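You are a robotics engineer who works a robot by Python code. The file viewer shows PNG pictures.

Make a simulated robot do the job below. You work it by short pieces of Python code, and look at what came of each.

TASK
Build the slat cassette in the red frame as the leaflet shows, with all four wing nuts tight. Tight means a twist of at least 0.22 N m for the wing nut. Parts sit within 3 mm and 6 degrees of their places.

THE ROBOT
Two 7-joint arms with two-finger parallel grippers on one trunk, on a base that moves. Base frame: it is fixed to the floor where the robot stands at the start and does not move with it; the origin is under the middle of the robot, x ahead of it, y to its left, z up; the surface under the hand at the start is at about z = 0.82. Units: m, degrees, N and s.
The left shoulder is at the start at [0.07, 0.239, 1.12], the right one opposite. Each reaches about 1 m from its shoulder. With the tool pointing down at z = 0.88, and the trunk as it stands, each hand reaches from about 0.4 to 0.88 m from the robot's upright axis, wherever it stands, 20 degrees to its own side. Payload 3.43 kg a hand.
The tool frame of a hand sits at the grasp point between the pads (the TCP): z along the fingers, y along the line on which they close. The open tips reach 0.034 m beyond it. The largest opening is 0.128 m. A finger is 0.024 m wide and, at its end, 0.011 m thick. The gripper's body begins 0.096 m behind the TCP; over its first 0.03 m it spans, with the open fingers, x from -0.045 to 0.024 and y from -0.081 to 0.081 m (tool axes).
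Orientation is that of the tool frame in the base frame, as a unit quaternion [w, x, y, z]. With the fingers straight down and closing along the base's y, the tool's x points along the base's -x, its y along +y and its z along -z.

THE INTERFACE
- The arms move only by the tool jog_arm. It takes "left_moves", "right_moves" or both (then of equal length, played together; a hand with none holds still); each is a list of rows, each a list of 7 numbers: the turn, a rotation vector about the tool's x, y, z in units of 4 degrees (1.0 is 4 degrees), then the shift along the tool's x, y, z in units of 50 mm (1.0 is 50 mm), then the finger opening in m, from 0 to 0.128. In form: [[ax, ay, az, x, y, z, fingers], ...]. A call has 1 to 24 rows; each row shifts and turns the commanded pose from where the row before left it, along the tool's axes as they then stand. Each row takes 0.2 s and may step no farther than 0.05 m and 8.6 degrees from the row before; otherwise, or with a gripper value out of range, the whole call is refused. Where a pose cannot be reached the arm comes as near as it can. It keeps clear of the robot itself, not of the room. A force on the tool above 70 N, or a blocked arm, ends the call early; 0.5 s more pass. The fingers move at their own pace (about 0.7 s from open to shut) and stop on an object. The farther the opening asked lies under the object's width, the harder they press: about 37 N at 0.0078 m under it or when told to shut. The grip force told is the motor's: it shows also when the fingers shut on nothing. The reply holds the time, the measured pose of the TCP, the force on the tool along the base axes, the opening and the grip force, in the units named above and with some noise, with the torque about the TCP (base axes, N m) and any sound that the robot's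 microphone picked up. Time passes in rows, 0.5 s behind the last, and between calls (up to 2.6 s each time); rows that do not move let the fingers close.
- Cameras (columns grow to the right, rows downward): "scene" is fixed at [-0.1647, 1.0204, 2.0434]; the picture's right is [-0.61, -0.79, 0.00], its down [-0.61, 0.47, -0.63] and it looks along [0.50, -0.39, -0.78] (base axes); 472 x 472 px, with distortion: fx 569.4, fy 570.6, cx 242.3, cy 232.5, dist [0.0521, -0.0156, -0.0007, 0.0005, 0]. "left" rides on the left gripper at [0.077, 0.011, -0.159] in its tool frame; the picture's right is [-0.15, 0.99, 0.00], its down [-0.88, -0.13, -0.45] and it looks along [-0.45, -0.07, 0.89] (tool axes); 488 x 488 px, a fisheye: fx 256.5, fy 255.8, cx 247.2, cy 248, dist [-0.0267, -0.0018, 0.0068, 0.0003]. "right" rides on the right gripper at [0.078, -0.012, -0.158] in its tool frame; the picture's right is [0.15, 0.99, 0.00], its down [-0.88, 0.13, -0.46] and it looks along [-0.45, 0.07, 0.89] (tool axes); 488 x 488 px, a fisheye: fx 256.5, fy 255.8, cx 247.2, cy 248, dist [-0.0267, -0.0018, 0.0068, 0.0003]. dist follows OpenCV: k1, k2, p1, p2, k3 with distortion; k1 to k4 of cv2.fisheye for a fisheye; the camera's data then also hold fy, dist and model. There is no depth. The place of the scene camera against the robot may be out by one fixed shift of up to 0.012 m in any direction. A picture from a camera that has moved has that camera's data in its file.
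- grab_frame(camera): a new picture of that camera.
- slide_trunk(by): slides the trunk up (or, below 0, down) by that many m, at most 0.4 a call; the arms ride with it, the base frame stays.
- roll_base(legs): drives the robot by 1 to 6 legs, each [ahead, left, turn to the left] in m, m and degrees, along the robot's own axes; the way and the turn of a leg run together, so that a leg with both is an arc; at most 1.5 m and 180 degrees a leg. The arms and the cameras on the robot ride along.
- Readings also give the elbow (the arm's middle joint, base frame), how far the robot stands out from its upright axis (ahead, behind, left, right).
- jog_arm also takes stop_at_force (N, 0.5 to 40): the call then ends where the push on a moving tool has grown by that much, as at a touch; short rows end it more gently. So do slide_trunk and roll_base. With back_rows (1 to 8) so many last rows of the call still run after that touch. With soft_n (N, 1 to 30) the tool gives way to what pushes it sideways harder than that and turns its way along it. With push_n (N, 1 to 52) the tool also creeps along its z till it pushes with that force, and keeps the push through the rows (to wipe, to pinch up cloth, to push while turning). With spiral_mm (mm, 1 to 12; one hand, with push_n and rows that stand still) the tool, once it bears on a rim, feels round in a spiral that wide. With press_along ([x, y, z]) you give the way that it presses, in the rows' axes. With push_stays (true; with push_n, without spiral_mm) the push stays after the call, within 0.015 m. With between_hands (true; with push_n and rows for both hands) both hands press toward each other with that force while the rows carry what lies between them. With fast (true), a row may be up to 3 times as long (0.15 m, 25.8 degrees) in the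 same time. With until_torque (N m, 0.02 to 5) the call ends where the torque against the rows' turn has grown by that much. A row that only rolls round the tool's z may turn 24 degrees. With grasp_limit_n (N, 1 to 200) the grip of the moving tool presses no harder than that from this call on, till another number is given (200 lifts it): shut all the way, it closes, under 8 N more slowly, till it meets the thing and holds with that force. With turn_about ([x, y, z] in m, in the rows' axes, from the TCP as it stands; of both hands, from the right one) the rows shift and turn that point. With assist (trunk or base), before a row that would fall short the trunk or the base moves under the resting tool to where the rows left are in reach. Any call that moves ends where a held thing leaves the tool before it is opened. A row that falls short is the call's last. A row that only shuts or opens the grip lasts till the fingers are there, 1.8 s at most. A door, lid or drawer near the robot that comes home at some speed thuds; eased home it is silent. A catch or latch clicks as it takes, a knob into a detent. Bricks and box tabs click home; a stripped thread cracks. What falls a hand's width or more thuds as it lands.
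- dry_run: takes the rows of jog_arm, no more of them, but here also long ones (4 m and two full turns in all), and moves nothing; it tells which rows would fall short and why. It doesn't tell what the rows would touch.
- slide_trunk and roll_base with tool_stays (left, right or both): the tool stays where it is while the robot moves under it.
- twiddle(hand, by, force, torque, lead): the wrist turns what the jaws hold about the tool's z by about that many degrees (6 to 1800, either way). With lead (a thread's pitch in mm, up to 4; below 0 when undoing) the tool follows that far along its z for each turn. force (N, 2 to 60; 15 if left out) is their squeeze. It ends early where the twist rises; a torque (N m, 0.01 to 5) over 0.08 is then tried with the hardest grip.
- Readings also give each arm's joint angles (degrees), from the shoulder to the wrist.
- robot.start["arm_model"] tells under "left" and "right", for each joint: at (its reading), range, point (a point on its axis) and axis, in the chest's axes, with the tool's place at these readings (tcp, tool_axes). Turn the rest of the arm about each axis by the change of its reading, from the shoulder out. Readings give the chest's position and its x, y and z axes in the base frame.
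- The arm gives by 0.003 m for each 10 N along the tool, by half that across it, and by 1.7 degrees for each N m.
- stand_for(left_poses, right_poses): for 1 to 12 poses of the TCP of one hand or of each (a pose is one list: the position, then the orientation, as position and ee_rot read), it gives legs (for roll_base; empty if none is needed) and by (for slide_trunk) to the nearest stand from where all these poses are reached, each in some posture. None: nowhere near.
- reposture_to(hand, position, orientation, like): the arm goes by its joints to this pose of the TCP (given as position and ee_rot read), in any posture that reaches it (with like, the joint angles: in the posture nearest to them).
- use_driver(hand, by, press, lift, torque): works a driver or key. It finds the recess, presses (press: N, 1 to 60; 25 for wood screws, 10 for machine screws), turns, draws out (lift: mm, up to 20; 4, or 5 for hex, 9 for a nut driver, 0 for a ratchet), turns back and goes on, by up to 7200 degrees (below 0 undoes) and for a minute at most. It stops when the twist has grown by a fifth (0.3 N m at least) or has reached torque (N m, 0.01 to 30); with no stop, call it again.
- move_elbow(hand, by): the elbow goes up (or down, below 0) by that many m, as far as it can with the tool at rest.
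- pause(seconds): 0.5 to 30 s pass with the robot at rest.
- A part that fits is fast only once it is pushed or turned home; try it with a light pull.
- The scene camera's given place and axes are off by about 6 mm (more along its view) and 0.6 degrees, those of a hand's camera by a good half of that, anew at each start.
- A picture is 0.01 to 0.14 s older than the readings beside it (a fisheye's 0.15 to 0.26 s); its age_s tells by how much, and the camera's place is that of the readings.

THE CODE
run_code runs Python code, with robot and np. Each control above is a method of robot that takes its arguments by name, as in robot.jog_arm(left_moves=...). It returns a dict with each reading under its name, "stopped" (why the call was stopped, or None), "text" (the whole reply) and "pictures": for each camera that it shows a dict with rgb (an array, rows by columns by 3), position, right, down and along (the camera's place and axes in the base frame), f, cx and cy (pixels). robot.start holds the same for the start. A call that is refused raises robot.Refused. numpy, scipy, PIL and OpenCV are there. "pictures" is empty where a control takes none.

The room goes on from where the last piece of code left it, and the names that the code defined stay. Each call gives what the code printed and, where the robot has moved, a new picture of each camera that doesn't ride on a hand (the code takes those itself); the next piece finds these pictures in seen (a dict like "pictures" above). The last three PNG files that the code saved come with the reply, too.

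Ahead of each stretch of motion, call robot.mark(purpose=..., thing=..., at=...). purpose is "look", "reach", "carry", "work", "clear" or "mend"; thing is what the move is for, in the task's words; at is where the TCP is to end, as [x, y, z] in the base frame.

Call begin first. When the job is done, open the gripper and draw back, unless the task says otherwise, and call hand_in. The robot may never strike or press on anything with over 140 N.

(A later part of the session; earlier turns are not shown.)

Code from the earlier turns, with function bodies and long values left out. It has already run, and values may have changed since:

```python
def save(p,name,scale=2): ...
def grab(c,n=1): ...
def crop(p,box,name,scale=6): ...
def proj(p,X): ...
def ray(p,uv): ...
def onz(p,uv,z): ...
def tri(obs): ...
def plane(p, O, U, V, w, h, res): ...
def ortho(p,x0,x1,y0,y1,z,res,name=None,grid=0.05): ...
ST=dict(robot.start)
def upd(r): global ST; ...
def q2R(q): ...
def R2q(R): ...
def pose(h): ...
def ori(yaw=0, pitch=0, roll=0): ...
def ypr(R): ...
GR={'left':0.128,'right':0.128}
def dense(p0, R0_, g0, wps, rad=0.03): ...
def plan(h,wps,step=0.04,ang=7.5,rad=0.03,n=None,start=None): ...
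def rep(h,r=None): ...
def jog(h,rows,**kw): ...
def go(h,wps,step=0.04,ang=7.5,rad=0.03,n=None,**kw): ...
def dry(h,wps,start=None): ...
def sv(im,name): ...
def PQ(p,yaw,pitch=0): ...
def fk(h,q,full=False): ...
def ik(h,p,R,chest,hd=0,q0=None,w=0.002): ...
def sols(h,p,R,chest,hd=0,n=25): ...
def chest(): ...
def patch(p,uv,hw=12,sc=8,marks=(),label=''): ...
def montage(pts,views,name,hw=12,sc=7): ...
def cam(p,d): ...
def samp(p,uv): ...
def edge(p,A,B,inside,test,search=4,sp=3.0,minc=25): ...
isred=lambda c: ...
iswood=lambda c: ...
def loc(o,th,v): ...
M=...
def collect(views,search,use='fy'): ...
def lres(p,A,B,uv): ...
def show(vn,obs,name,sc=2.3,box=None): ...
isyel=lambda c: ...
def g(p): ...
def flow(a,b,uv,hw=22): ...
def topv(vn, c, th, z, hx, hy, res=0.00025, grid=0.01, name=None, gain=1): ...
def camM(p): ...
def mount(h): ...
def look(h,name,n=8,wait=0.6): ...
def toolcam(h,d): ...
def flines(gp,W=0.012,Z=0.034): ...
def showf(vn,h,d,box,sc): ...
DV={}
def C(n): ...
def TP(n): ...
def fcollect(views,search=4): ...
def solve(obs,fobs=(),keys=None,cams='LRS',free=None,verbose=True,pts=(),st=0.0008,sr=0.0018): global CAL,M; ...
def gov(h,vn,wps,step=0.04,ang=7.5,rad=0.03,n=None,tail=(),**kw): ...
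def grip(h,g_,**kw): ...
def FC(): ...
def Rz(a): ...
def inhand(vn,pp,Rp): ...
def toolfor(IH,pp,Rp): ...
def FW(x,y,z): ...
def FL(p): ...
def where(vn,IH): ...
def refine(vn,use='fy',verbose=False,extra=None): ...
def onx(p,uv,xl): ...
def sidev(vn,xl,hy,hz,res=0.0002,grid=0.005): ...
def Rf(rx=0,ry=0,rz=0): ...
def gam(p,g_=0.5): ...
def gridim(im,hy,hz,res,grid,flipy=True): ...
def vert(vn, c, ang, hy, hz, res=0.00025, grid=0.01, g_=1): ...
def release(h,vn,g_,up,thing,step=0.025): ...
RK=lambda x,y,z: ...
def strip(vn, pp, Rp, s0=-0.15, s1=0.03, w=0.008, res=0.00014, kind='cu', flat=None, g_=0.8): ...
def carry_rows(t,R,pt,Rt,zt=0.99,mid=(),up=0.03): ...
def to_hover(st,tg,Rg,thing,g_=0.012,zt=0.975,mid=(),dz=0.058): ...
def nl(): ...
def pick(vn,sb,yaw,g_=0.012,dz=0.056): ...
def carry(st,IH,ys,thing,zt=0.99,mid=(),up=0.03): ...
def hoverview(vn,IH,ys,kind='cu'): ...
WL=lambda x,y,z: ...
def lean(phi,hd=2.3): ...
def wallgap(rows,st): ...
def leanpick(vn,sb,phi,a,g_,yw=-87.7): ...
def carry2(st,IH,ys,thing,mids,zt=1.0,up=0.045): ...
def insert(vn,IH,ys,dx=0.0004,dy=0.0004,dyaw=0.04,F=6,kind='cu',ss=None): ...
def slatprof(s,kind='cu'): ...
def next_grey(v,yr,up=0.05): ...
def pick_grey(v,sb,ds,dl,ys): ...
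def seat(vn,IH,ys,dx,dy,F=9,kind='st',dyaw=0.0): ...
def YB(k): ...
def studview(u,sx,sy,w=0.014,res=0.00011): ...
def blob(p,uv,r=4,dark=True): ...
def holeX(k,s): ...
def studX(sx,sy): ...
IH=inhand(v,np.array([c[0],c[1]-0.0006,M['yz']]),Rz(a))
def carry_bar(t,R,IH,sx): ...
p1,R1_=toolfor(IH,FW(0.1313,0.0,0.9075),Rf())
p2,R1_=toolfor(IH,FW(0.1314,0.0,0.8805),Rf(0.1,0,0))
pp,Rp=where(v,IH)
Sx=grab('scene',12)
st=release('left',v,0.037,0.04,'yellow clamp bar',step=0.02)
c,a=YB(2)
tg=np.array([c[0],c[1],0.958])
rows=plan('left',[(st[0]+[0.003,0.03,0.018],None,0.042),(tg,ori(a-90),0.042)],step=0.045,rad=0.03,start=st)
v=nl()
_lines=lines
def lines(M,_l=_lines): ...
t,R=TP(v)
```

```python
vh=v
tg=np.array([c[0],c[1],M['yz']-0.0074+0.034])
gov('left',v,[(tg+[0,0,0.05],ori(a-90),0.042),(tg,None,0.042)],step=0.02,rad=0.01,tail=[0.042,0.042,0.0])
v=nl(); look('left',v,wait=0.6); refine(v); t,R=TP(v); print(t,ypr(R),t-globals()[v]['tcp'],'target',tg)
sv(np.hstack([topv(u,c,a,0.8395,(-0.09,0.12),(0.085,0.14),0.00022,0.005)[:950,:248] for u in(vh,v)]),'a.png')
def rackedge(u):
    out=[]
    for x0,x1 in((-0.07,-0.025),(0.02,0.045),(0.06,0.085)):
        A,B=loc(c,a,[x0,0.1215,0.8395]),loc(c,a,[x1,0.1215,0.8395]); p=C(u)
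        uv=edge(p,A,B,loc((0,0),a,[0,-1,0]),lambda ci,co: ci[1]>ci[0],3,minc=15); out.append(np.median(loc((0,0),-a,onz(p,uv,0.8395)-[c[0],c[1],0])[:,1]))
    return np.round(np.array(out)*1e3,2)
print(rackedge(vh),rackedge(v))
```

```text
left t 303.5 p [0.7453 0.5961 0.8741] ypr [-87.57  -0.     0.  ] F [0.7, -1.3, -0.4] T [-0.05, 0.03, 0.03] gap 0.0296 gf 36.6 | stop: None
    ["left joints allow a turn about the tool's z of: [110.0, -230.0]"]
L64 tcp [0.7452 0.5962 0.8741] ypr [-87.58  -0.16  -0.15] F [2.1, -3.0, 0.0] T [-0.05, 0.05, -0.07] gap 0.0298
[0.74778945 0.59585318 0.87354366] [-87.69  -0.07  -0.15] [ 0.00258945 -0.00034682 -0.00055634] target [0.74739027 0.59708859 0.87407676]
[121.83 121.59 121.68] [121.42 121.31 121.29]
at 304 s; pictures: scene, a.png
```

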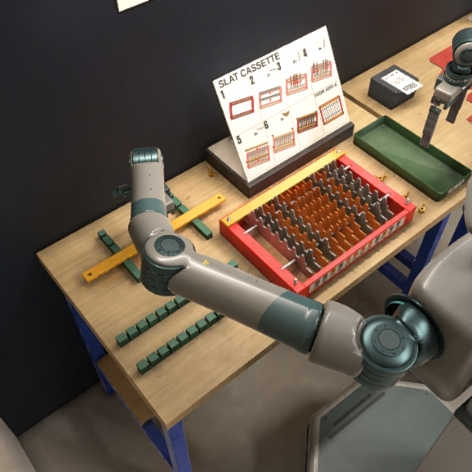

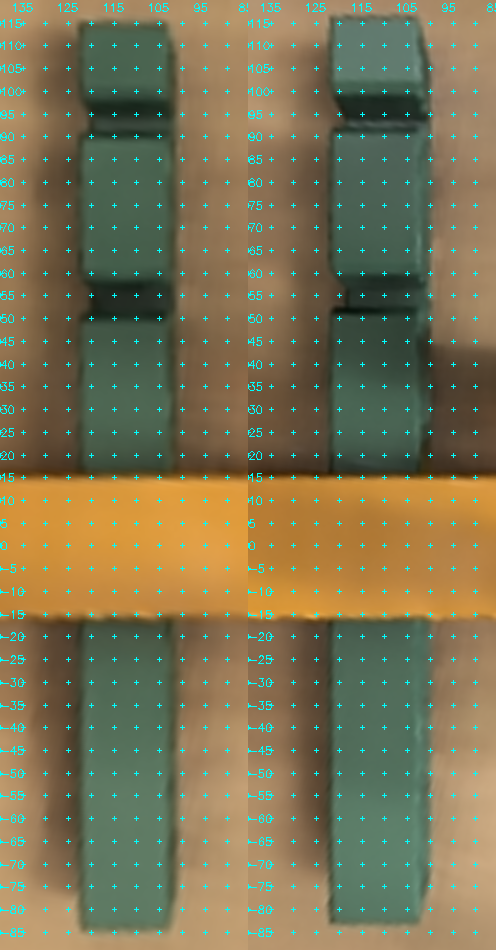

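```python
IH=inhand(v,np.array([c[0],c[1]-0.00035,M['yz']]),Rz(a)); print(IH[0])
carry_bar(t,R,IH,-1)
def lines(M,_l=_lines): return {k:x for k,x in _l(M).items() if not k.startswith('y')}
v=nl(); look('left',v,wait=1.0); refine(v,use='f',verbose=1); pp,Rp=where(v,IH); print(ST['left_mean force']); save(globals()[v],'b.png',1.8)
Sx=grab('scene',12); look('right','Rx',wait=0); DV.pop('Rx',None); refine('Rx',use='f')
a1=topv(v,FC(),M['fth'],pp[2],(-0.155,-0.108),(-0.03,0.2),0.00018,0.005); a2=topv(v,FC(),M['fth'],0.873,(-0.09,-0.06),(-0.03,0.2),0.00018,0.007); sv(np.vstack([a2,a1]),'a.png')
sv(np.hstack([topv(u,FC(),M['fth'],pp[2],(-0.156,-0.106),(s*0.21-0.025,s*0.21+0.025),0.00012,0.005)[:410,:410] for u,s in(('Sx',1),('Sx',-1),('Rx',-1))]),'c.png')
```

```text
[ 0.00087052 -0.00029611  0.02606878]
22 every row is in reach
left t 309.1 p [0.388  0.2119 0.9366] ypr [-87.57  -0.    -0.16] F [0.5, 0.0, -7.6] T [-0.03, -0.05, 0.03] gap 0.0299 gf 37.1 | stop: None
    ["left joints allow a turn about the tool's z of: [190.0, -190.0]"]
L65 tcp [0.3882 0.2119 0.9366] ypr [-87.66  -0.13  -0.16] F [0.1, 0.5, -8.4] T [-0.02, 0.0, 0.02] gap 0.0299

L65 [-0.07 -0.28 -0.62] [ 0.019  0.024 -0.019] sd [1.2  1.02 0.74] [0.1 0.1 0.1]
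L65 tool [0.3876 0.2106 0.9377] [-87.63  -0.09  -0.14] vs reading [-0.6 -1.3  1.1] | part in frame (mm) [-135.2   -1.1  911.7] rot xyz [ 0.03 -0.    0.03]
[-0.11, 0.09, -8.38]
Rx tcp [ 0.4788 -0.1716  1.019 ] ypr [10.09  0.06  0.05] F [0.6, 0.0, -0.4] T [-0.02, 0.05, 0.01] gap 0.128
at 310 s; pictures: scene, b.png, a.png, c.png
```

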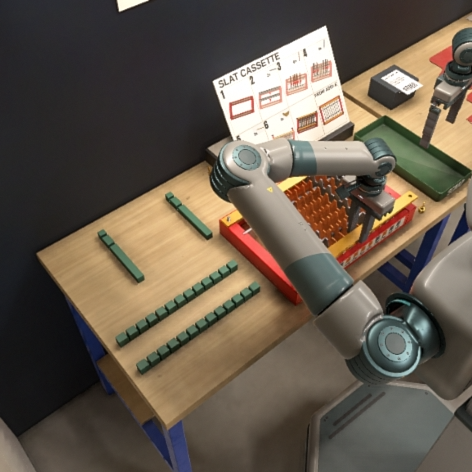

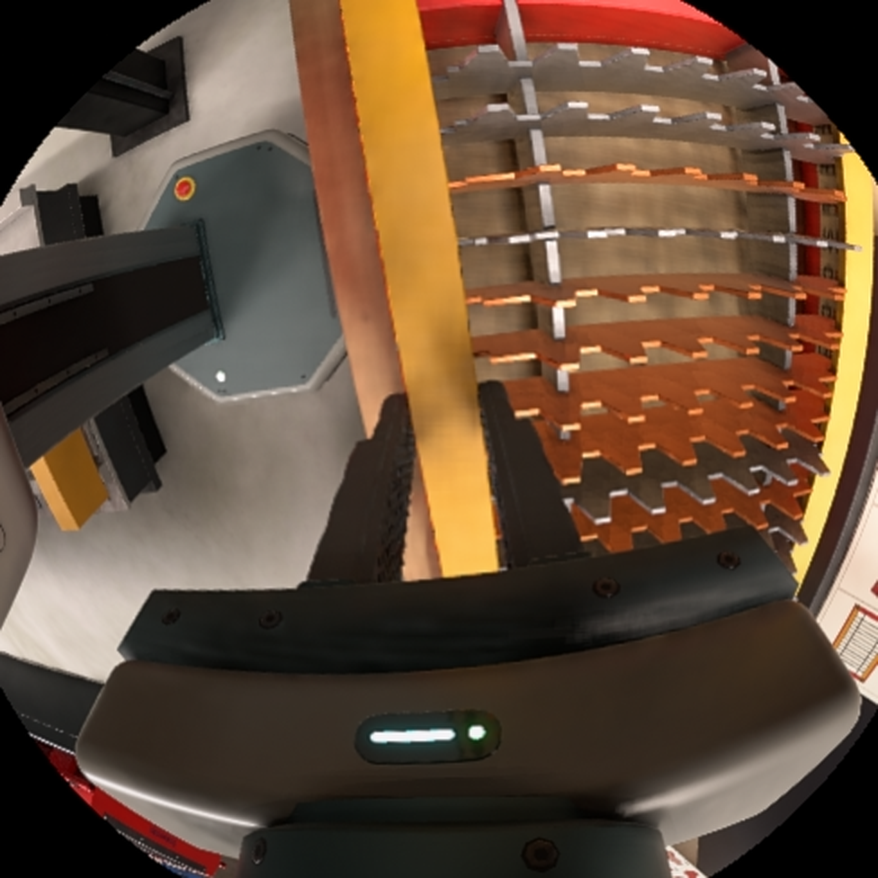

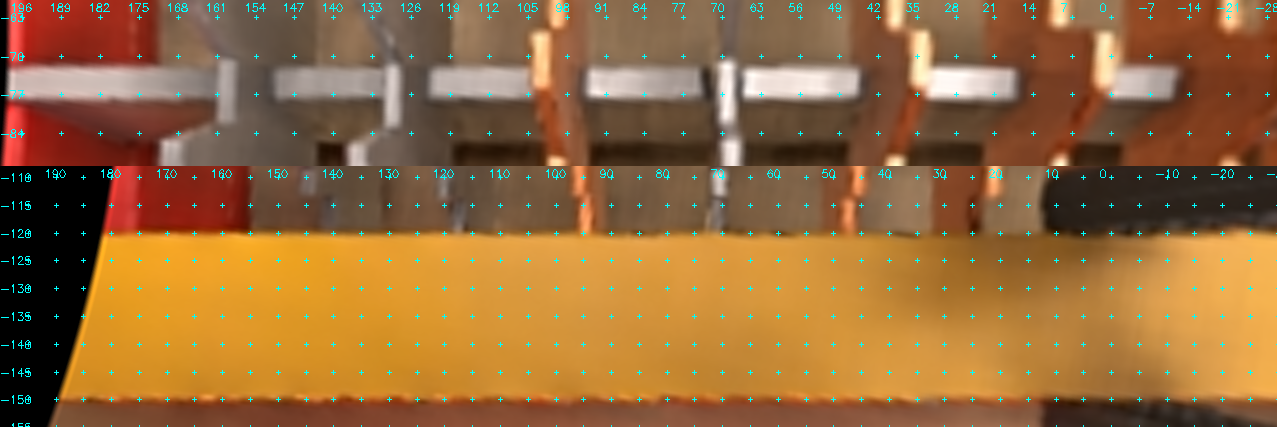

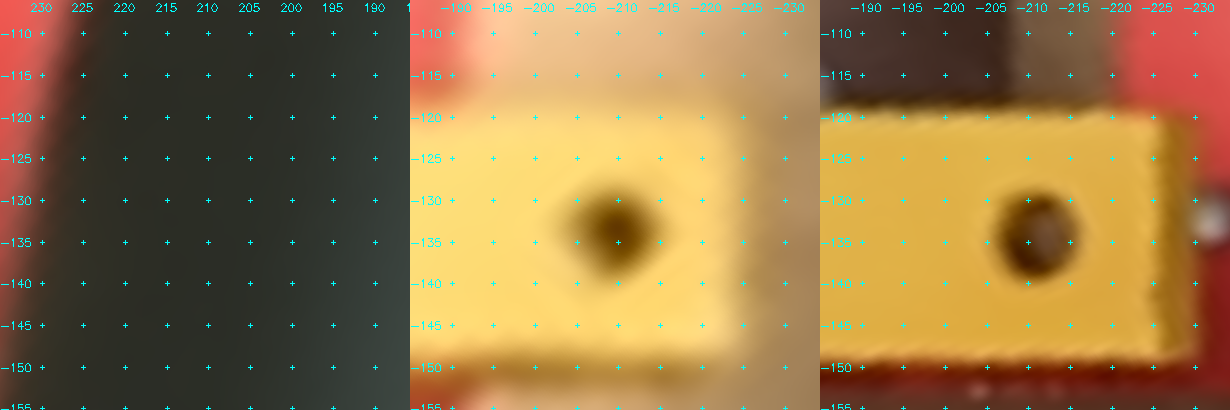

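```python
t,R=TP(v)
p1,R1_=toolfor(IH,FW(-0.1317,0.0,0.9085),Rf())
r=jog('left',plan('left',[(p1,R1_)],step=0.002,start=(t,R))+[[0]*7],stop_at_force=2.5)
v=nl(); look('left',v,wait=0.5); refine(v,use='f'); pp,Rp=where(v,IH)
look('right','Rx',wait=0); DV.pop('Rx',None); refine('Rx',use='f')
a1=topv(v,FC(),M['fth'],pp[2],(-0.155,-0.108),(-0.03,0.2),0.00018,0.005); a2=topv(v,FC(),M['fth'],0.873,(-0.09,-0.06),(-0.03,0.2),0.00018,0.007); sv(np.vstack([a2,a1]),'a.png')
sv(np.hstack([topv('Rx',FC(),M['fth'],z,(-0.156,-0.106),(-0.235,-0.185),0.00012,0.005)[:410,:410] for z in(pp[2],M['sz'])]),'c.png')
```

```text
left t 311.7 p [0.3914 0.2116 0.9325] ypr [-87.57  -0.25  -0.24] F [0.5, 0.5, -8.4] T [-0.02, 0.0, 0.01] gap 0.0299 gf 37.1 | stop: None
    ["left joints allow a turn about the tool's z of: [190.0, -190.0]"]
L66 tcp [0.3915 0.2115 0.9326] ypr [-87.62  -0.11  -0.23] F [0.5, 0.6, -8.8] T [-0.04, 0.01, 0.01] gap 0.0299
L66 tool [0.3921 0.2121 0.9347] [-87.55  -0.09  -0.22] vs reading [0.6 0.6 2.1] | part in frame (mm) [-130.7    0.2  908.6] rot xyz [0.02 0.08 0.1 ]
Rx tcp [ 0.4788 -0.1716  1.019 ] ypr [10.09  0.07  0.04] F [-0.3, 0.6, 0.3] T [0.02, 0.01, -0.05] gap 0.128
at 312 s; pictures: scene, a.png, c.png
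```

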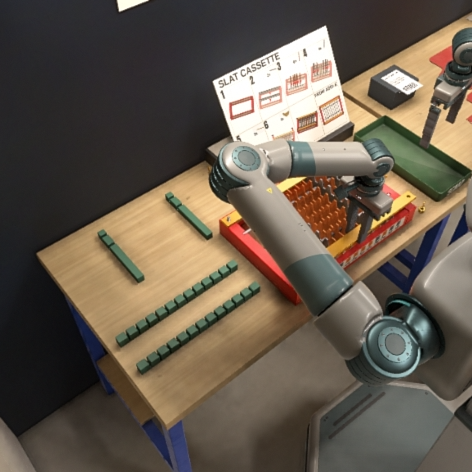

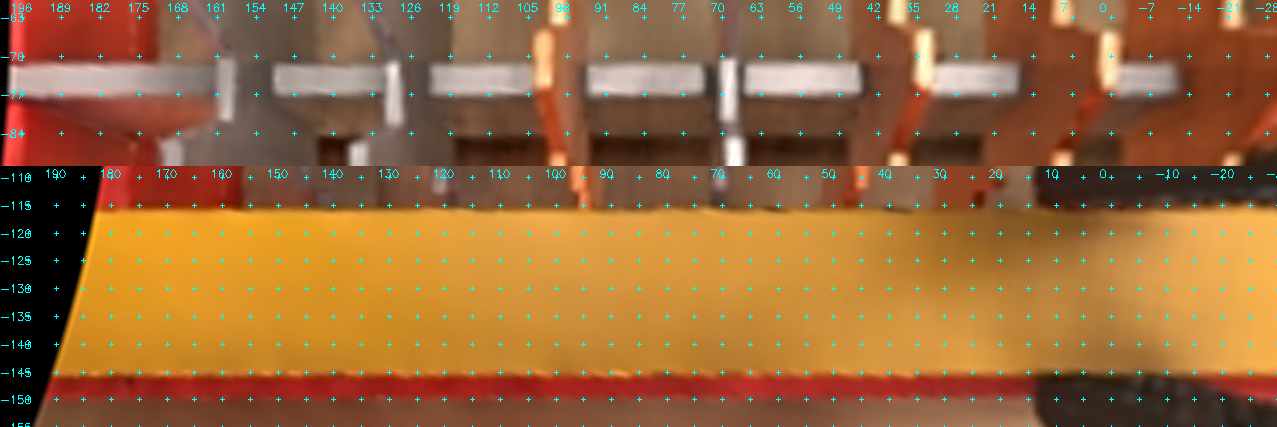

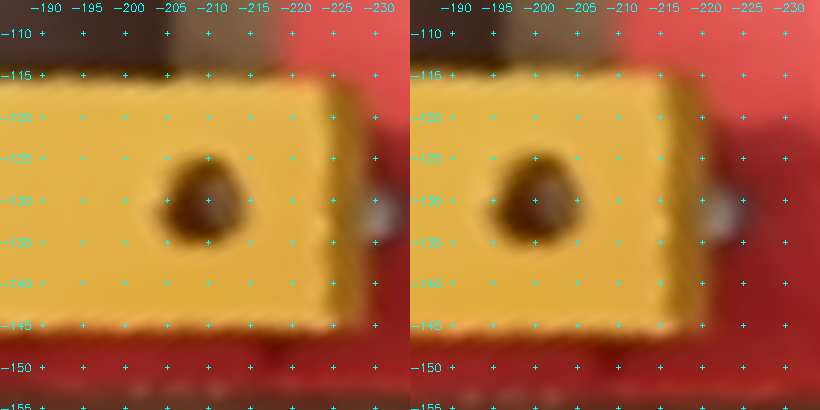

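```python
import inspect
print(v, IH)
print(pose('left'), pose('right'), GR)
print(ST.keys())
```

```text
L66 (array([ 0.00087052, -0.00029611,  0.02606878]), Rotation.from_matrix(array([[ 0.0000003 ,  0.99999932,  0.00116198],
                            [ 0.9999967 ,  0.00000269, -0.00256964],
                            [-0.00256964,  0.00116197, -0.99999602]])))
(array([0.3915, 0.2115, 0.9326]), Rotation.from_matrix(array([[-0.04241051,  0.99909114, -0.00427135],
                            [ 0.99909914,  0.04241651,  0.0013238 ],
                            [ 0.00150377, -0.00421136, -0.99999   ]]))) (array([ 0.4788, -0.1716,  1.019 ]), Rotation.from_matrix(array([[-0.9845063 , -0.17533791,  0.00199248],
                            [-0.17533791,  0.9845083 ,  0.00017604],
                            [-0.00199248, -0.00017604, -0.999998  ]]))) {'left': 0, 'right': 0.128}
dict_keys(['stopped', 'text', 'time', 'left_position', 'left_ee_rot', 'left_force', 'left_wrist_torque', 'left_finger_gap', 'left_grip_force', 'left_joint angles', 'left_elbow', 'right_position', 'right_ee_rot', 'right_force', 'right_wrist_torque', 'right_finger_gap', 'right_grip_force', 'right_joint angles', 'right_elbow', 'trunk travel left (down, up)', 'robot x, y, heading', 'stands out', 'chest position', 'chest axes', 'pictures', 'arm_model', "right joints allow a turn about the tool's z of", 'left_mean force', 'right_mean force', "left joints allow a turn about the tool's z of", 'stopped in row 7 (left hand)', 'stopped in row 6 (left hand)', 'stopped in row 4 (left hand)', 'stopped in row 10 (left hand)', 'stopped in row 12 (left hand)', 'stopped in row 11 (left hand)', 'stopped in row 8 (left hand)'])
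at 312 s; pictures: none, as the robot has not moved
```

```python
t,R=TP(v); p1,R1_=toolfor(IH,FW(-0.1310,0.0,0.9075),Rf()); p2=p1-[0,0,0.011]
print(t,p1,p2,ypr(R),ypr(R1_))
robot.mark(purpose='carry',thing='yellow clamp bar',at=[round(float(x),4) for x in p2])
r=gov('left',v,[(p1,R1_,0),(p2,R1_,0)],step=0.002,rad=0.001,stop_at_force=2.5)
print(r['text'])
v=nl(); look('left',v); refine(v,use='f'); where(v,IH)
sv(globals()[v]['rgb'],'a.png') if False else None
```

```text
[0.39206896 0.21207086 0.93468968] [0.39177354 0.21186249 0.9335669 ] [0.39177354 0.21186249 0.9225669 ] [-87.55  -0.09  -0.22] [-87.66  -0.07  -0.15]
left t 313.9 p [0.391  0.2117 0.9278] ypr [-87.57  -0.09  -0.24] F [0.4, -0.1, -8.6] T [-0.06, 0.01, -0.03] gap 0.0299 gf 37.3 | stop: stopped in row 6 (left hand): the force on the tool changed by as much as was asked; the commanded pose now lies on the row's line, as far along as the tool got
    ["left joints allow a turn about the tool's z of: [190.0, -190.0]", "stopped in row 6 (left hand): the force on the tool changed by as much as was asked; the commanded pose now lies on the row's line, as far along as the tool got"]
time: 313.9
left_position: [0.391, 0.2117, 0.9278]
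left_ee_rot: [-0.002, 0.692, 0.722, -0.001]
left_force: [0.4, -0.1, -8.6]
left_wrist_torque: [-0.06, 0.01, -0.03]
left_finger_gap: 0.0299
left_grip_force: 37.3
left_joint angles: [108.7, 6.0, -99.9, 119.2, 102.8, -74.4, 22.3]
left_elbow: [0.4706, 0.5324, 1.2468]
right_position: [0.4789, -0.1715, 1.019]
right_ee_rot: [0.001, -0.088, 0.996, 0.0]
right_force: [-0.1, -0.7, -0.7]
right_wrist_torque: [0.02, 0.0, -0.03]
right_finger_gap: 0.128
right_grip_force: 0.1
right_joint angles: [107.9, 72.8, -88.7, 112.7, -78.2, 104.6, -148.7]
right_elbow: [0.2106, -0.3606, 1.167]
left joints allow a turn about the tool's z of: [190.0, -190.0]
trunk travel left (down, up): [-0.597, 0.343]
robot x, y, heading: [-0.008, 0.2792, -0.1]
stands out: [0.562, 0.299, 0.326, 0.716]
chest position: [-0.0053, 0.2777, 1.1161]
chest axes: [[1.0, -0.0009, -0.004], [0.0009, 1.0, 0.0022], [0.004, -0.0022, 1.0]]
stopped in row 6 (left hand): the force on the tool changed by as much as was asked; the commanded pose now lies on the row's line, as far along as the tool got
L67 tcp [0.3914 0.2116 0.9277] ypr [-87.62  -0.14  -0.26] F [-2.1, -2.6, -8.2] T [-0.1, 0.05, 0.05] gap 0.0299
L67 tool [0.3918 0.212  0.9267] [-87.6   -0.08  -0.31] vs reading [ 0.4  0.4 -1. ] | part in frame (mm) [-131.     0.1  900.6] rot xyz [0.01 0.16 0.05]
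at 314 s; pictures: scene
```

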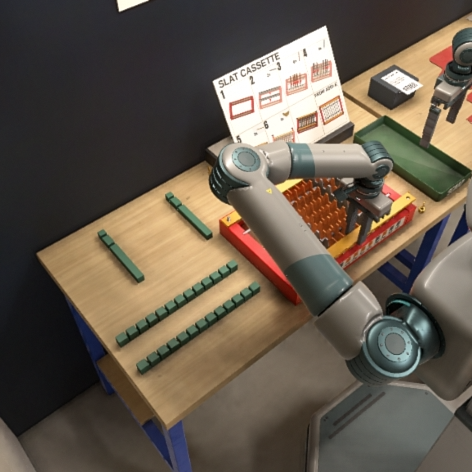

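```python
DV.pop('Rx',None); look('right','Rx',wait=0)
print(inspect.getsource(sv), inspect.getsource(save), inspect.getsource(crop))
print(ST['left_mean force'])
sv(np.hstack([globals()[v]['rgb'],Rx['rgb']]).astype(np.uint8),'a.png')
ims=[topv(v,FC(),M['fth'],0.9006,(-0.16,-0.10),(0.17,0.24),res=0.0002),topv(v,FC(),M['fth'],0.9006,(-0.16,-0.10),(-0.24,-0.17),res=0.0002),topv('Rx',FC(),M['fth'],0.9006,(-0.16,-0.10),(-0.24,-0.17),res=0.0002)]
sv(np.hstack(ims),'b.png')
```

```text
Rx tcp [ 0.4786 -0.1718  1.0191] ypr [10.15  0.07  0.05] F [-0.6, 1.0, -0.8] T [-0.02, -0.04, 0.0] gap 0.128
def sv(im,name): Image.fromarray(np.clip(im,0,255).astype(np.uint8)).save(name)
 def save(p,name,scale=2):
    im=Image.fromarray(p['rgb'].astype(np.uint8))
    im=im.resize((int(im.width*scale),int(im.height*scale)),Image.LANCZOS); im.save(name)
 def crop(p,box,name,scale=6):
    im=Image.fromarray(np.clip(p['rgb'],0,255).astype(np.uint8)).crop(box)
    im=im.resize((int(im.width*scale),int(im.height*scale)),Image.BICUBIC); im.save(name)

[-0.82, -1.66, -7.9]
at 314 s; pictures: a.png, b.png
```

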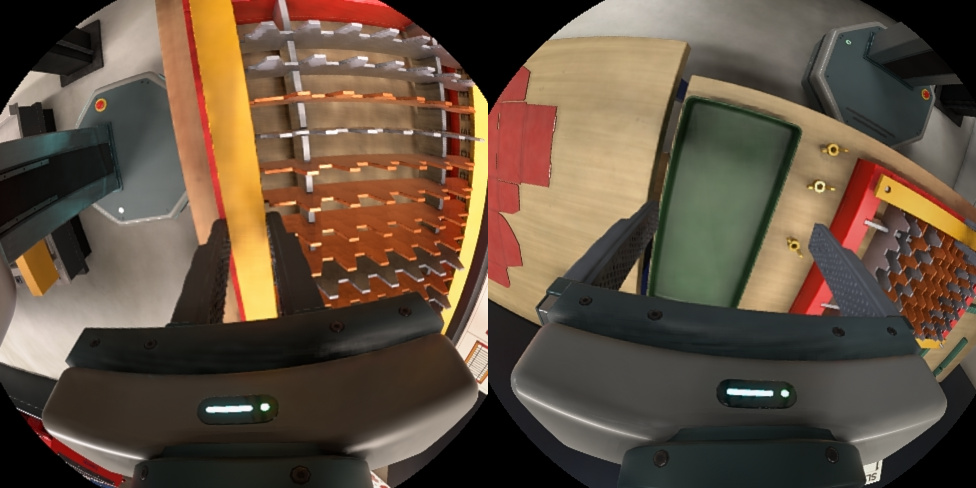

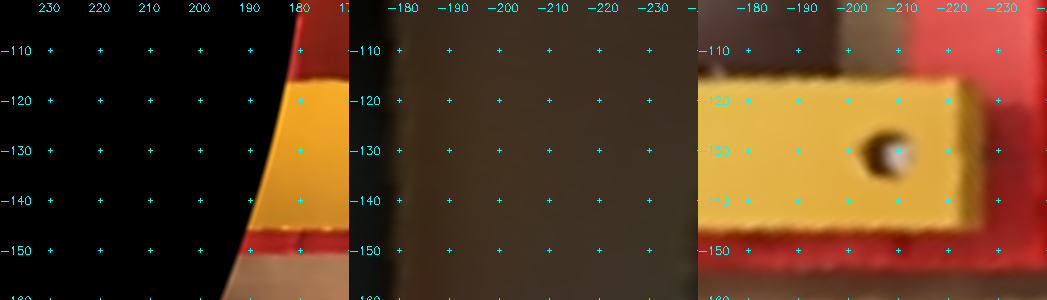

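```python
t,R=TP(v); p1,R1_=toolfor(IH,FW(-0.1312,-0.0002,0.899),Rf()); p2=p1-[0,0,0.0185]
R1_=R
robot.mark(purpose='carry',thing='yellow clamp bar',at=[round(float(x),4) for x in p2])
r=gov('left',v,[(p1,R1_,0),(p2,R1_,0)],step=0.0025,rad=0.001,stop_at_force=7)
v=nl(); look('left',v); refine(v,use='f'); where(v,IH); print(ST['left_mean force'])
DV.pop('Rx',None); look('right','Rx',wait=0)
sv(np.hstack([globals()[v]['rgb'],Rx['rgb']]).astype(np.uint8),'a.png')
```

```text
left t 317.0 p [0.3928 0.2111 0.9109] ypr [-87.57  -0.    -0.16] F [-0.5, -0.9, -6.6] T [-0.01, -0.01, -0.04] gap 0.0299 gf 36.9 | stop: stopped in row 9 (left hand): the force on the tool changed by as much as was asked; the commanded pose now lies on the row's line, as far along as the tool got
    ["left joints allow a turn about the tool's z of: [190.0, -180.0]", "stopped in row 9 (left hand): the force on the tool changed by as much as was asked; the commanded pose now lies on the row's line, as far along as the tool got"]
L68 tcp [0.3928 0.2111 0.9109] ypr [-87.62  -0.04  -0.03] F [-0.2, -3.6, -7.1] T [-0.03, -0.01, -0.02] gap 0.03
L68 tool [0.3917 0.2118 0.9102] [-87.62   0.01  -0.04] vs reading [-1.1  0.7 -0.7] | part in frame (mm) [-131.    -0.   884.2] rot xyz [-0.08 -0.1   0.04]
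[-0.85, -2.91, -6.61]
Rx tcp [ 0.4787 -0.1719  1.019 ] ypr [10.15  0.06  0.05] F [-0.6, -0.1, -0.4] T [0.03, 0.0, -0.01] gap 0.128
at 318 s; pictures: scene, a.png
```

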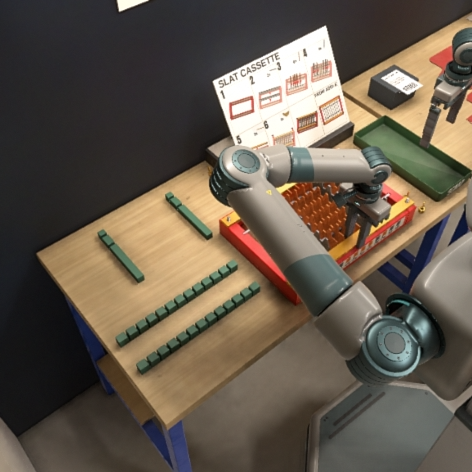

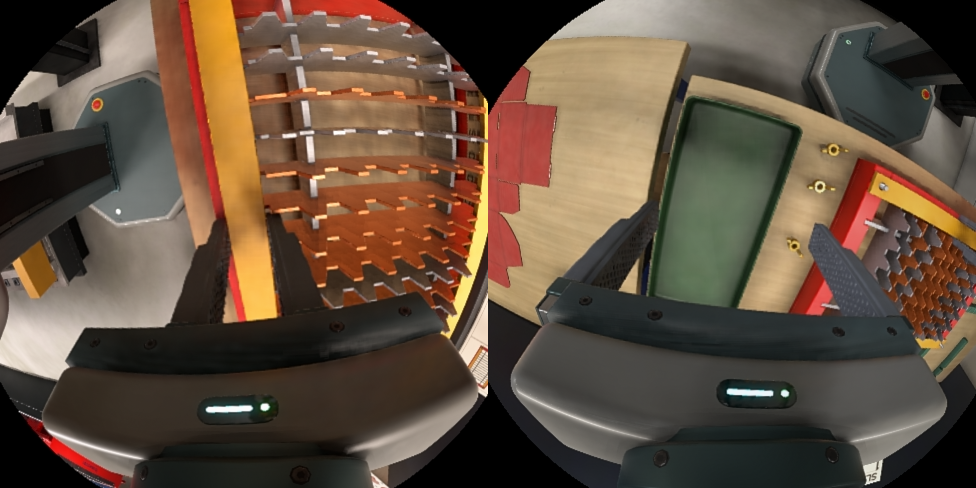

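```python
t,R=TP(v)
parkL=np.array([0.54,0.69,1.02])
GR['left']=0.037
wps=[(t+[0,0,0.085],R,0.037),(parkL,ori(0),0.05)]
r=dry('left',wps,start=(t,R))
for h in('left','right'):
    print(h,[j['range'] for j in robot.start['arm_model'][h]['joints']] if 'joints' in robot.start['arm_model'][h] else robot.start['arm_model'][h])
```

```text
every row is in reach
left {'at': [0.8, 118.83, 14.18, 102.59, 121.48, -96.64, 17.95], 'range': [[-66.0, 170.0], [-23.0, 147.0], [-147.0, 147.0], [2.0, 144.0], [-164.0, 164.0], [-115.0, 115.0], [-172.0, 172.0]], 'point': [[0.0664, 0.1608, 0.0009], [0.0664, 0.237, 0.0011], [0.0654, 0.3494, 0.0633], [0.0944, 0.608, 0.216], [0.2028, 0.602, 0.246], [0.4189, 0.5318, 0.2734], [0.4192, 0.532, 0.2184]], 'axis': [[0.0, -1.0, -0.0022], [0.9999, 0.0, 0.0171], [0.0082, -0.875, -0.484], [0.2594, 0.4693, -0.844], [-0.9443, 0.3065, -0.1198], [-0.3082, -0.9513, -0.005], [-0.0055, -0.0035, 1.0]], 'slides': [False, False, False, False, False, False, False], 'tcp': [0.4202, 0.5326, 0.0374], 'tool_axes': [[-1.0, 0.0, -0.0055], [0.0, 1.0, 0.0035], [0.0055, 0.0035, -1.0]]}
right {'at': [100.96, 1.95, -61.54, 101.73, -71.98, 115.12, -73.4], 'range': [[-66.0, 170.0], [-23.0, 147.0], [-147.0, 147.0], [2.0, 144.0], [-164.0, 164.0], [-115.0, 115.0], [-172.0, 172.0]], 'point': [[0.0664, -0.1658, 0.0002], [0.0664, -0.2419, 0.0], [0.1925, -0.2463, 0.0249], [0.4845, -0.228, 0.0983], [0.4873, -0.13, 0.1535], [0.4276, 0.0683, 0.251], [0.4279, 0.0685, 0.196]], 'axis': [[0.0, -1.0, -0.0022], [0.1933, 0.0022, -0.9811], [0.9806, -0.0345, 0.1931], [-0.1858, -0.4782, 0.8584], [-0.2608, 0.8662, 0.4262], [-0.9584, -0.2855, -0.0062], [0.0054, 0.0035, -1.0]], 'slides': [False, False, False, False, False, False, False], 'tcp': [0.4289, 0.0691, 0.015], 'tool_axes': [[-1.0, 0.0002, -0.0054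], [0.0002, 1.0, 0.0035], [0.0054, 0.0035, -1.0]]}
at 318 s; pictures: scene
```

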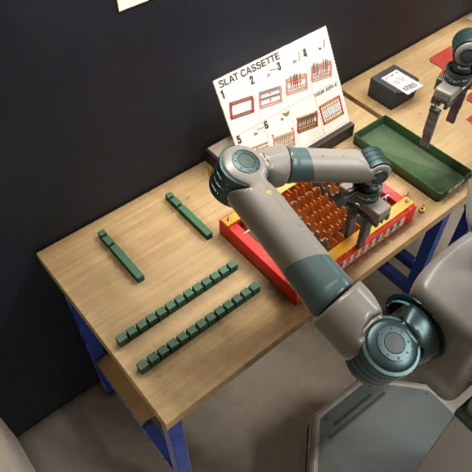

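```python
t,R=TP(v)
robot.mark(purpose='clear',thing='yellow clamp bar',at=[0.54,0.69,1.02])
GR['left']=0.037
a=t+[0,0,0.04]
rows=[[0,0,0,0,0,0,0.037]]+plan('left',[(a,R,0.037)],step=0.02,start=(t,R))
rows+=plan('left',[(t+[0,0,0.09],R,0.037),(parkL,ori(0),0.037)],step=0.045,ang=8,rad=0.04,start=(a,R))
print(len(rows))
r=jog('left',rows)
print(ST['left_joint angles'],ST['left_elbow'])
v=nl(); look('left',v); save(globals()[v],'a.png')
```

```text
18
left t 322.8 p [0.5415 0.6903 1.0213] ypr [-0.23 -0.11  0.11] F [0.6, -0.1, 0.3] T [0.01, 0.03, 0.01] gap 0.0366 gf 0.1 | stop: None
    ["left joints allow a turn about the tool's z of: [210.0, -130.0]"]
[121.0, 62.0, -109.8, 104.3, 105.4, -94.2, 40.2] [0.2602, 0.8833, 1.2248]
L69 tcp [0.5412 0.69   1.0215] ypr [-0.18 -0.11  0.08] F [0.6, -0.6, 0.0] T [0.0, -0.01, 0.01] gap 0.0366
at 323 s; pictures: scene, a.png
```

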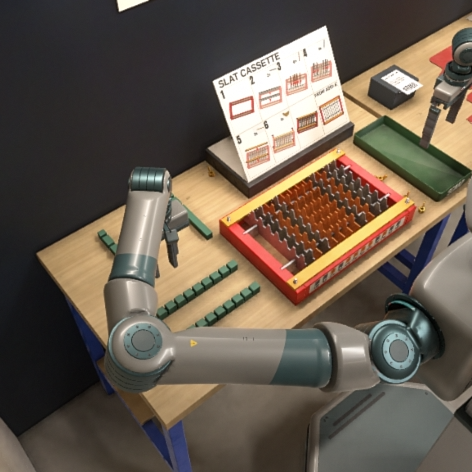

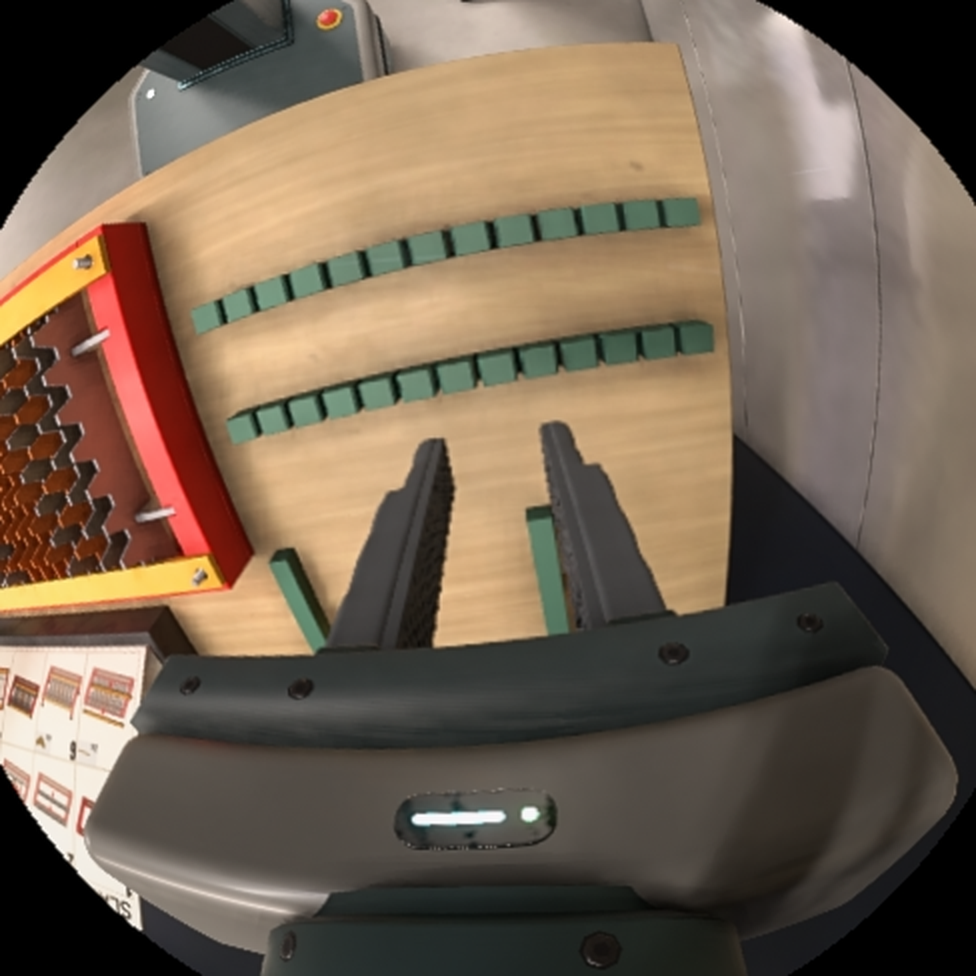

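```python
look('right','R20',n=16,wait=0); refine('R20',use='f',verbose=True); print(DV.get('R20')); print(TP('R20')[0],ypr(TP('R20')[1]))
a=topv('R20',(0,0),0,0.83,(0.35,0.58),(-0.11,0.02),res=0.00025)
sv(a,'a.png'); crop(R20,(285,130,365,270),'b.png',7)
S9=grab('scene',16); crop(S9,(360,160,440,225),'c.png',10)
```

```text
R20 tcp [ 0.4794 -0.1694  1.02  ] ypr [10.14  0.16  0.01] F [0.0, 0.0, -0.1] T [-0.03, -0.02, 0.0] gap 0.128

R20 [-0.93 -0.94  1.62] [ 0.155 -0.054  0.047] sd [0.64 1.58 1.5 ] [0.16 0.11 0.09]
[-0.00092896 -0.0009392   0.00162015  0.00270784 -0.00094316  0.00082613]
[ 0.47831558 -0.17032351  1.01816387] [10.09 -0.01 -0.05]
at 323 s; pictures: a.png, b.png, c.png
```

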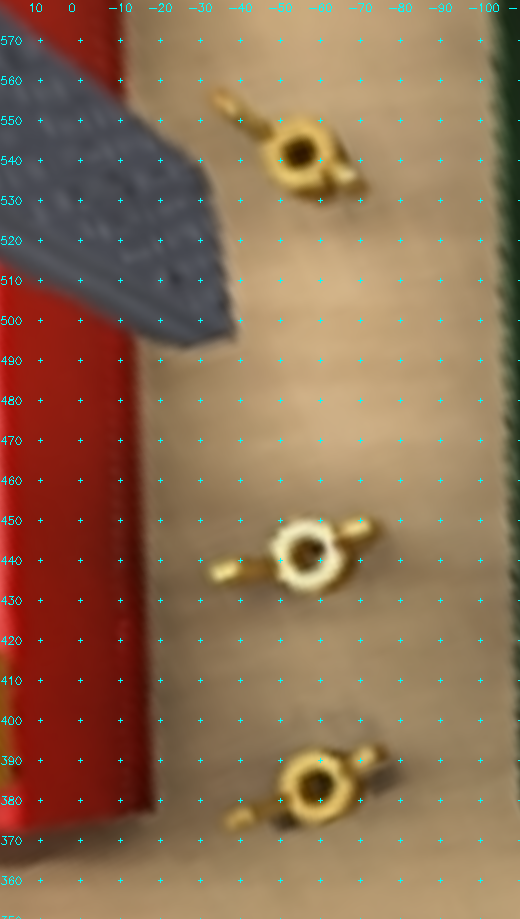

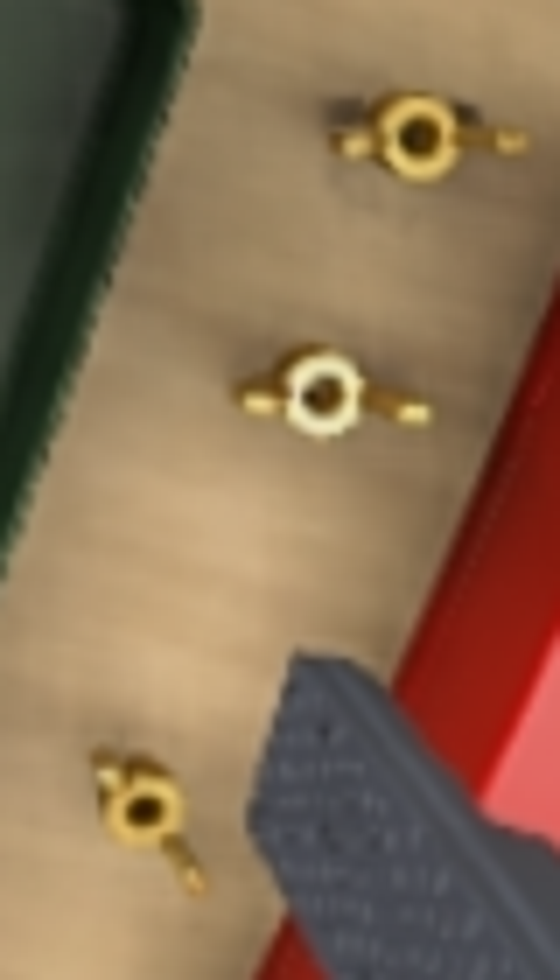

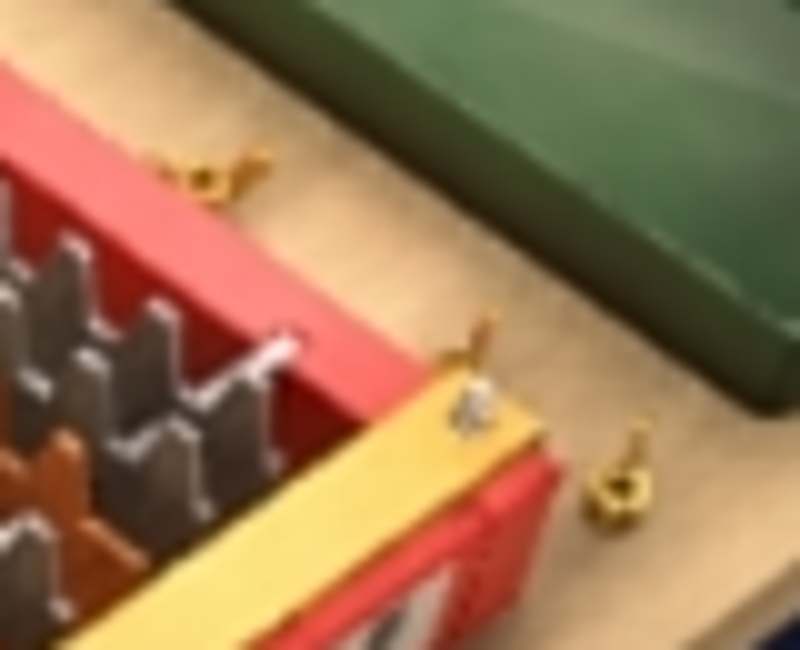

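```python
N1=np.array([0.3835,-0.0592]); 
wps=[([*N1,0.965],ori(-64),0.036),([*N1,0.905],ori(-64),0.036)]
dry('right',wps,start=TP('R20'))
robot.mark(purpose='reach',thing='wing nut',at=[0.3835,-0.0592,0.905])
r=gov('right','R20',wps,step=0.035,ang=8,rad=0.04)
print(ST['right_joint angles'],ST['right_elbow'])
look('right','R21',n=16); save(R21,'a.png'); refine('R21',use='f',verbose=True); print(TP('R21')[0],ypr(TP('R21')[1]))
sv(np.hstack([topv(n,(0,0),0,0.83,(0.35,0.47),(-0.10,-0.02),res=0.00016) for n in('R20','R21')]),'b.png')
```

```text
every row is in reach
right t 326.9 p [ 0.3846 -0.0595  0.9056] ypr [-64.11   0.36   0.5 ] F [1.1, 0.0, -0.5] T [0.01, 0.01, -0.02] gap 0.0359 gf 0.0 | stop: None
    ["right joints allow a turn about the tool's z of: [220.0, -120.0]"]
[101.3, 72.1, -97.6, 139.9, -86.0, 89.1, -48.5] [0.2195, -0.3557, 1.1468]
R21 tcp [ 0.3846 -0.0583  0.9054] ypr [-64.1    0.17   0.52] F [1.0, -0.6, 0.7] T [-0.01, 0.0, -0.02] gap 0.0359

R21 [-0.38  0.21  1.16] [-0.006 -0.047  0.025] sd [1.13 0.78 1.04] [0.11 0.12 0.09]
[ 0.38597199 -0.05795845  0.90443661] [-64.12   0.15   0.48]
at 328 s; pictures: scene, a.png, b.png
```

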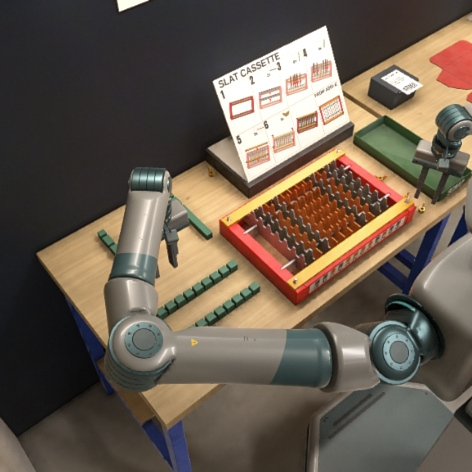

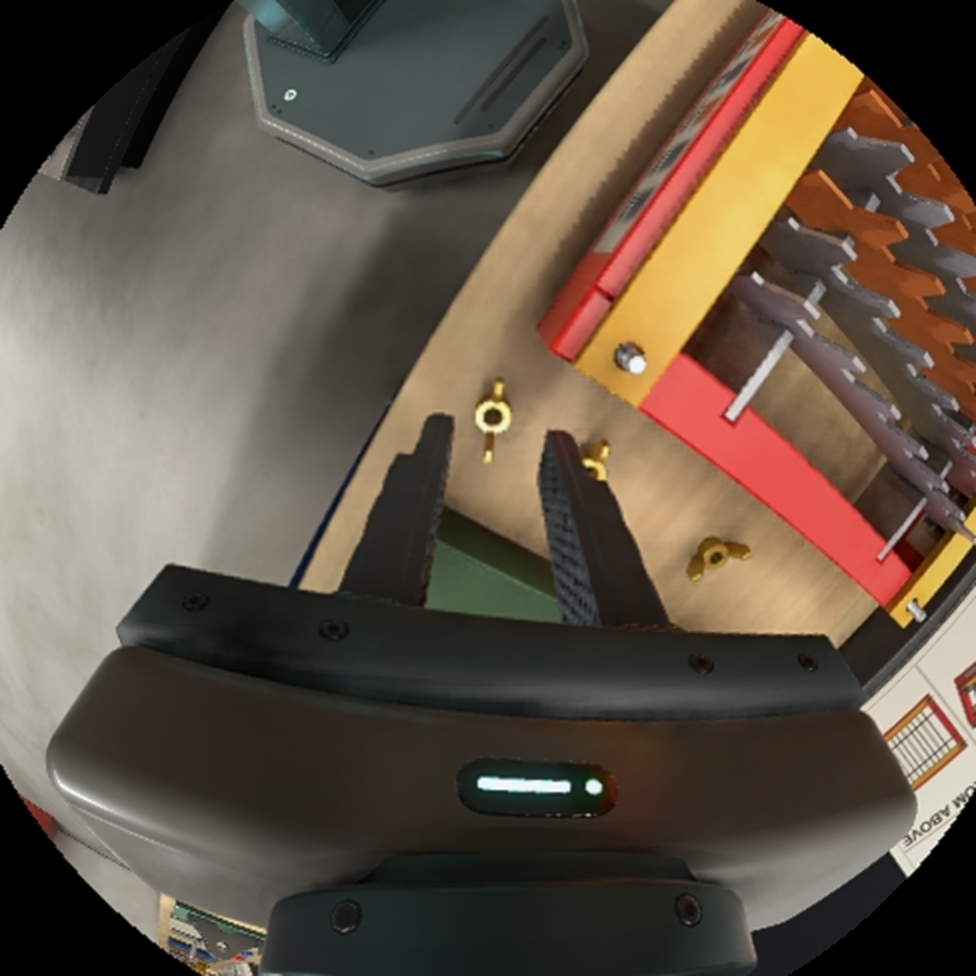

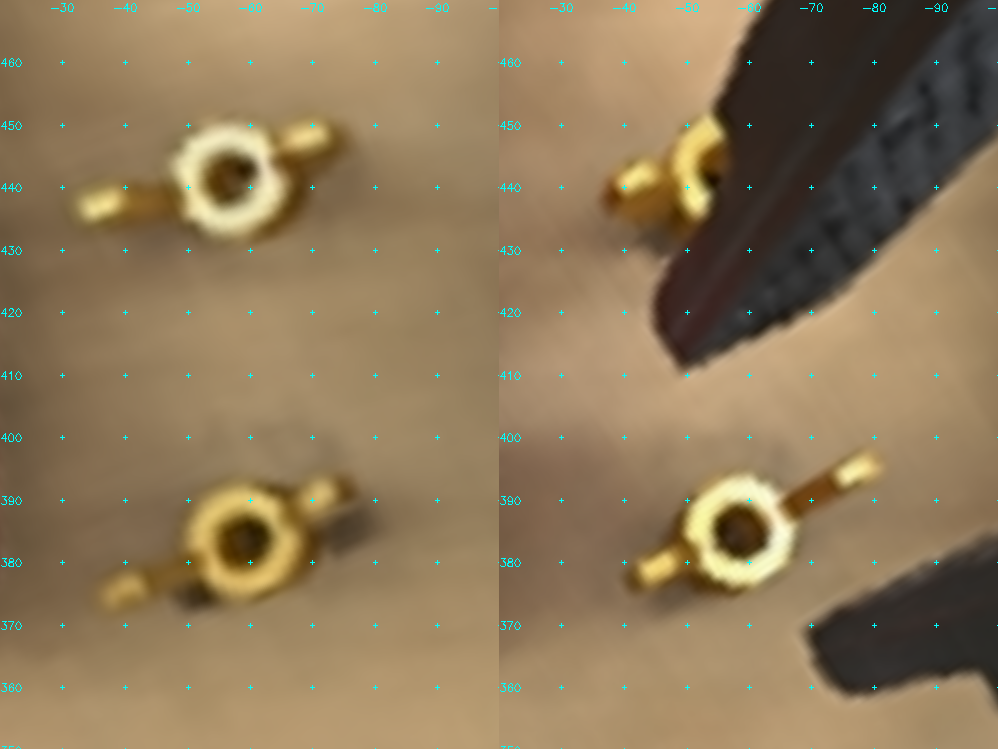

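```python
def px(vn,P): return proj(C(vn),np.array(P,float))
for nm,a,b in [('hub',(0.3835,-0.0590),(0.3850,-0.0586)),('w+',(0.3755,-0.040),(0.379,-0.045)),('w-',(0.391,-0.071),(0.395,-0.077))]:
    print(nm,tri([(C('R20'),px('R20',[*a,0.83])),(C('R21'),px('R21',[*b,0.83]))]))
crop(R21,(200,170,330,260),'a.png',8)
crop(R21,(335,255,385,300),'b.png',16)
```

```text
hub (array([ 0.38422623, -0.05879304,  0.83023615]), [array([[0.  , 0.53]]), array([[-0.78, -0.19]])])
w+ (array([ 0.37689506, -0.04345903,  0.83834657]), [array([[-0.  ,  0.51]]), array([[-0.79, -0.2 ]])])
w- (array([ 0.3920858 , -0.07401384,  0.83921564]), [array([[0.01, 0.55]]), array([[-0.79, -0.19]])])
at 328 s; pictures: a.png, b.png
```

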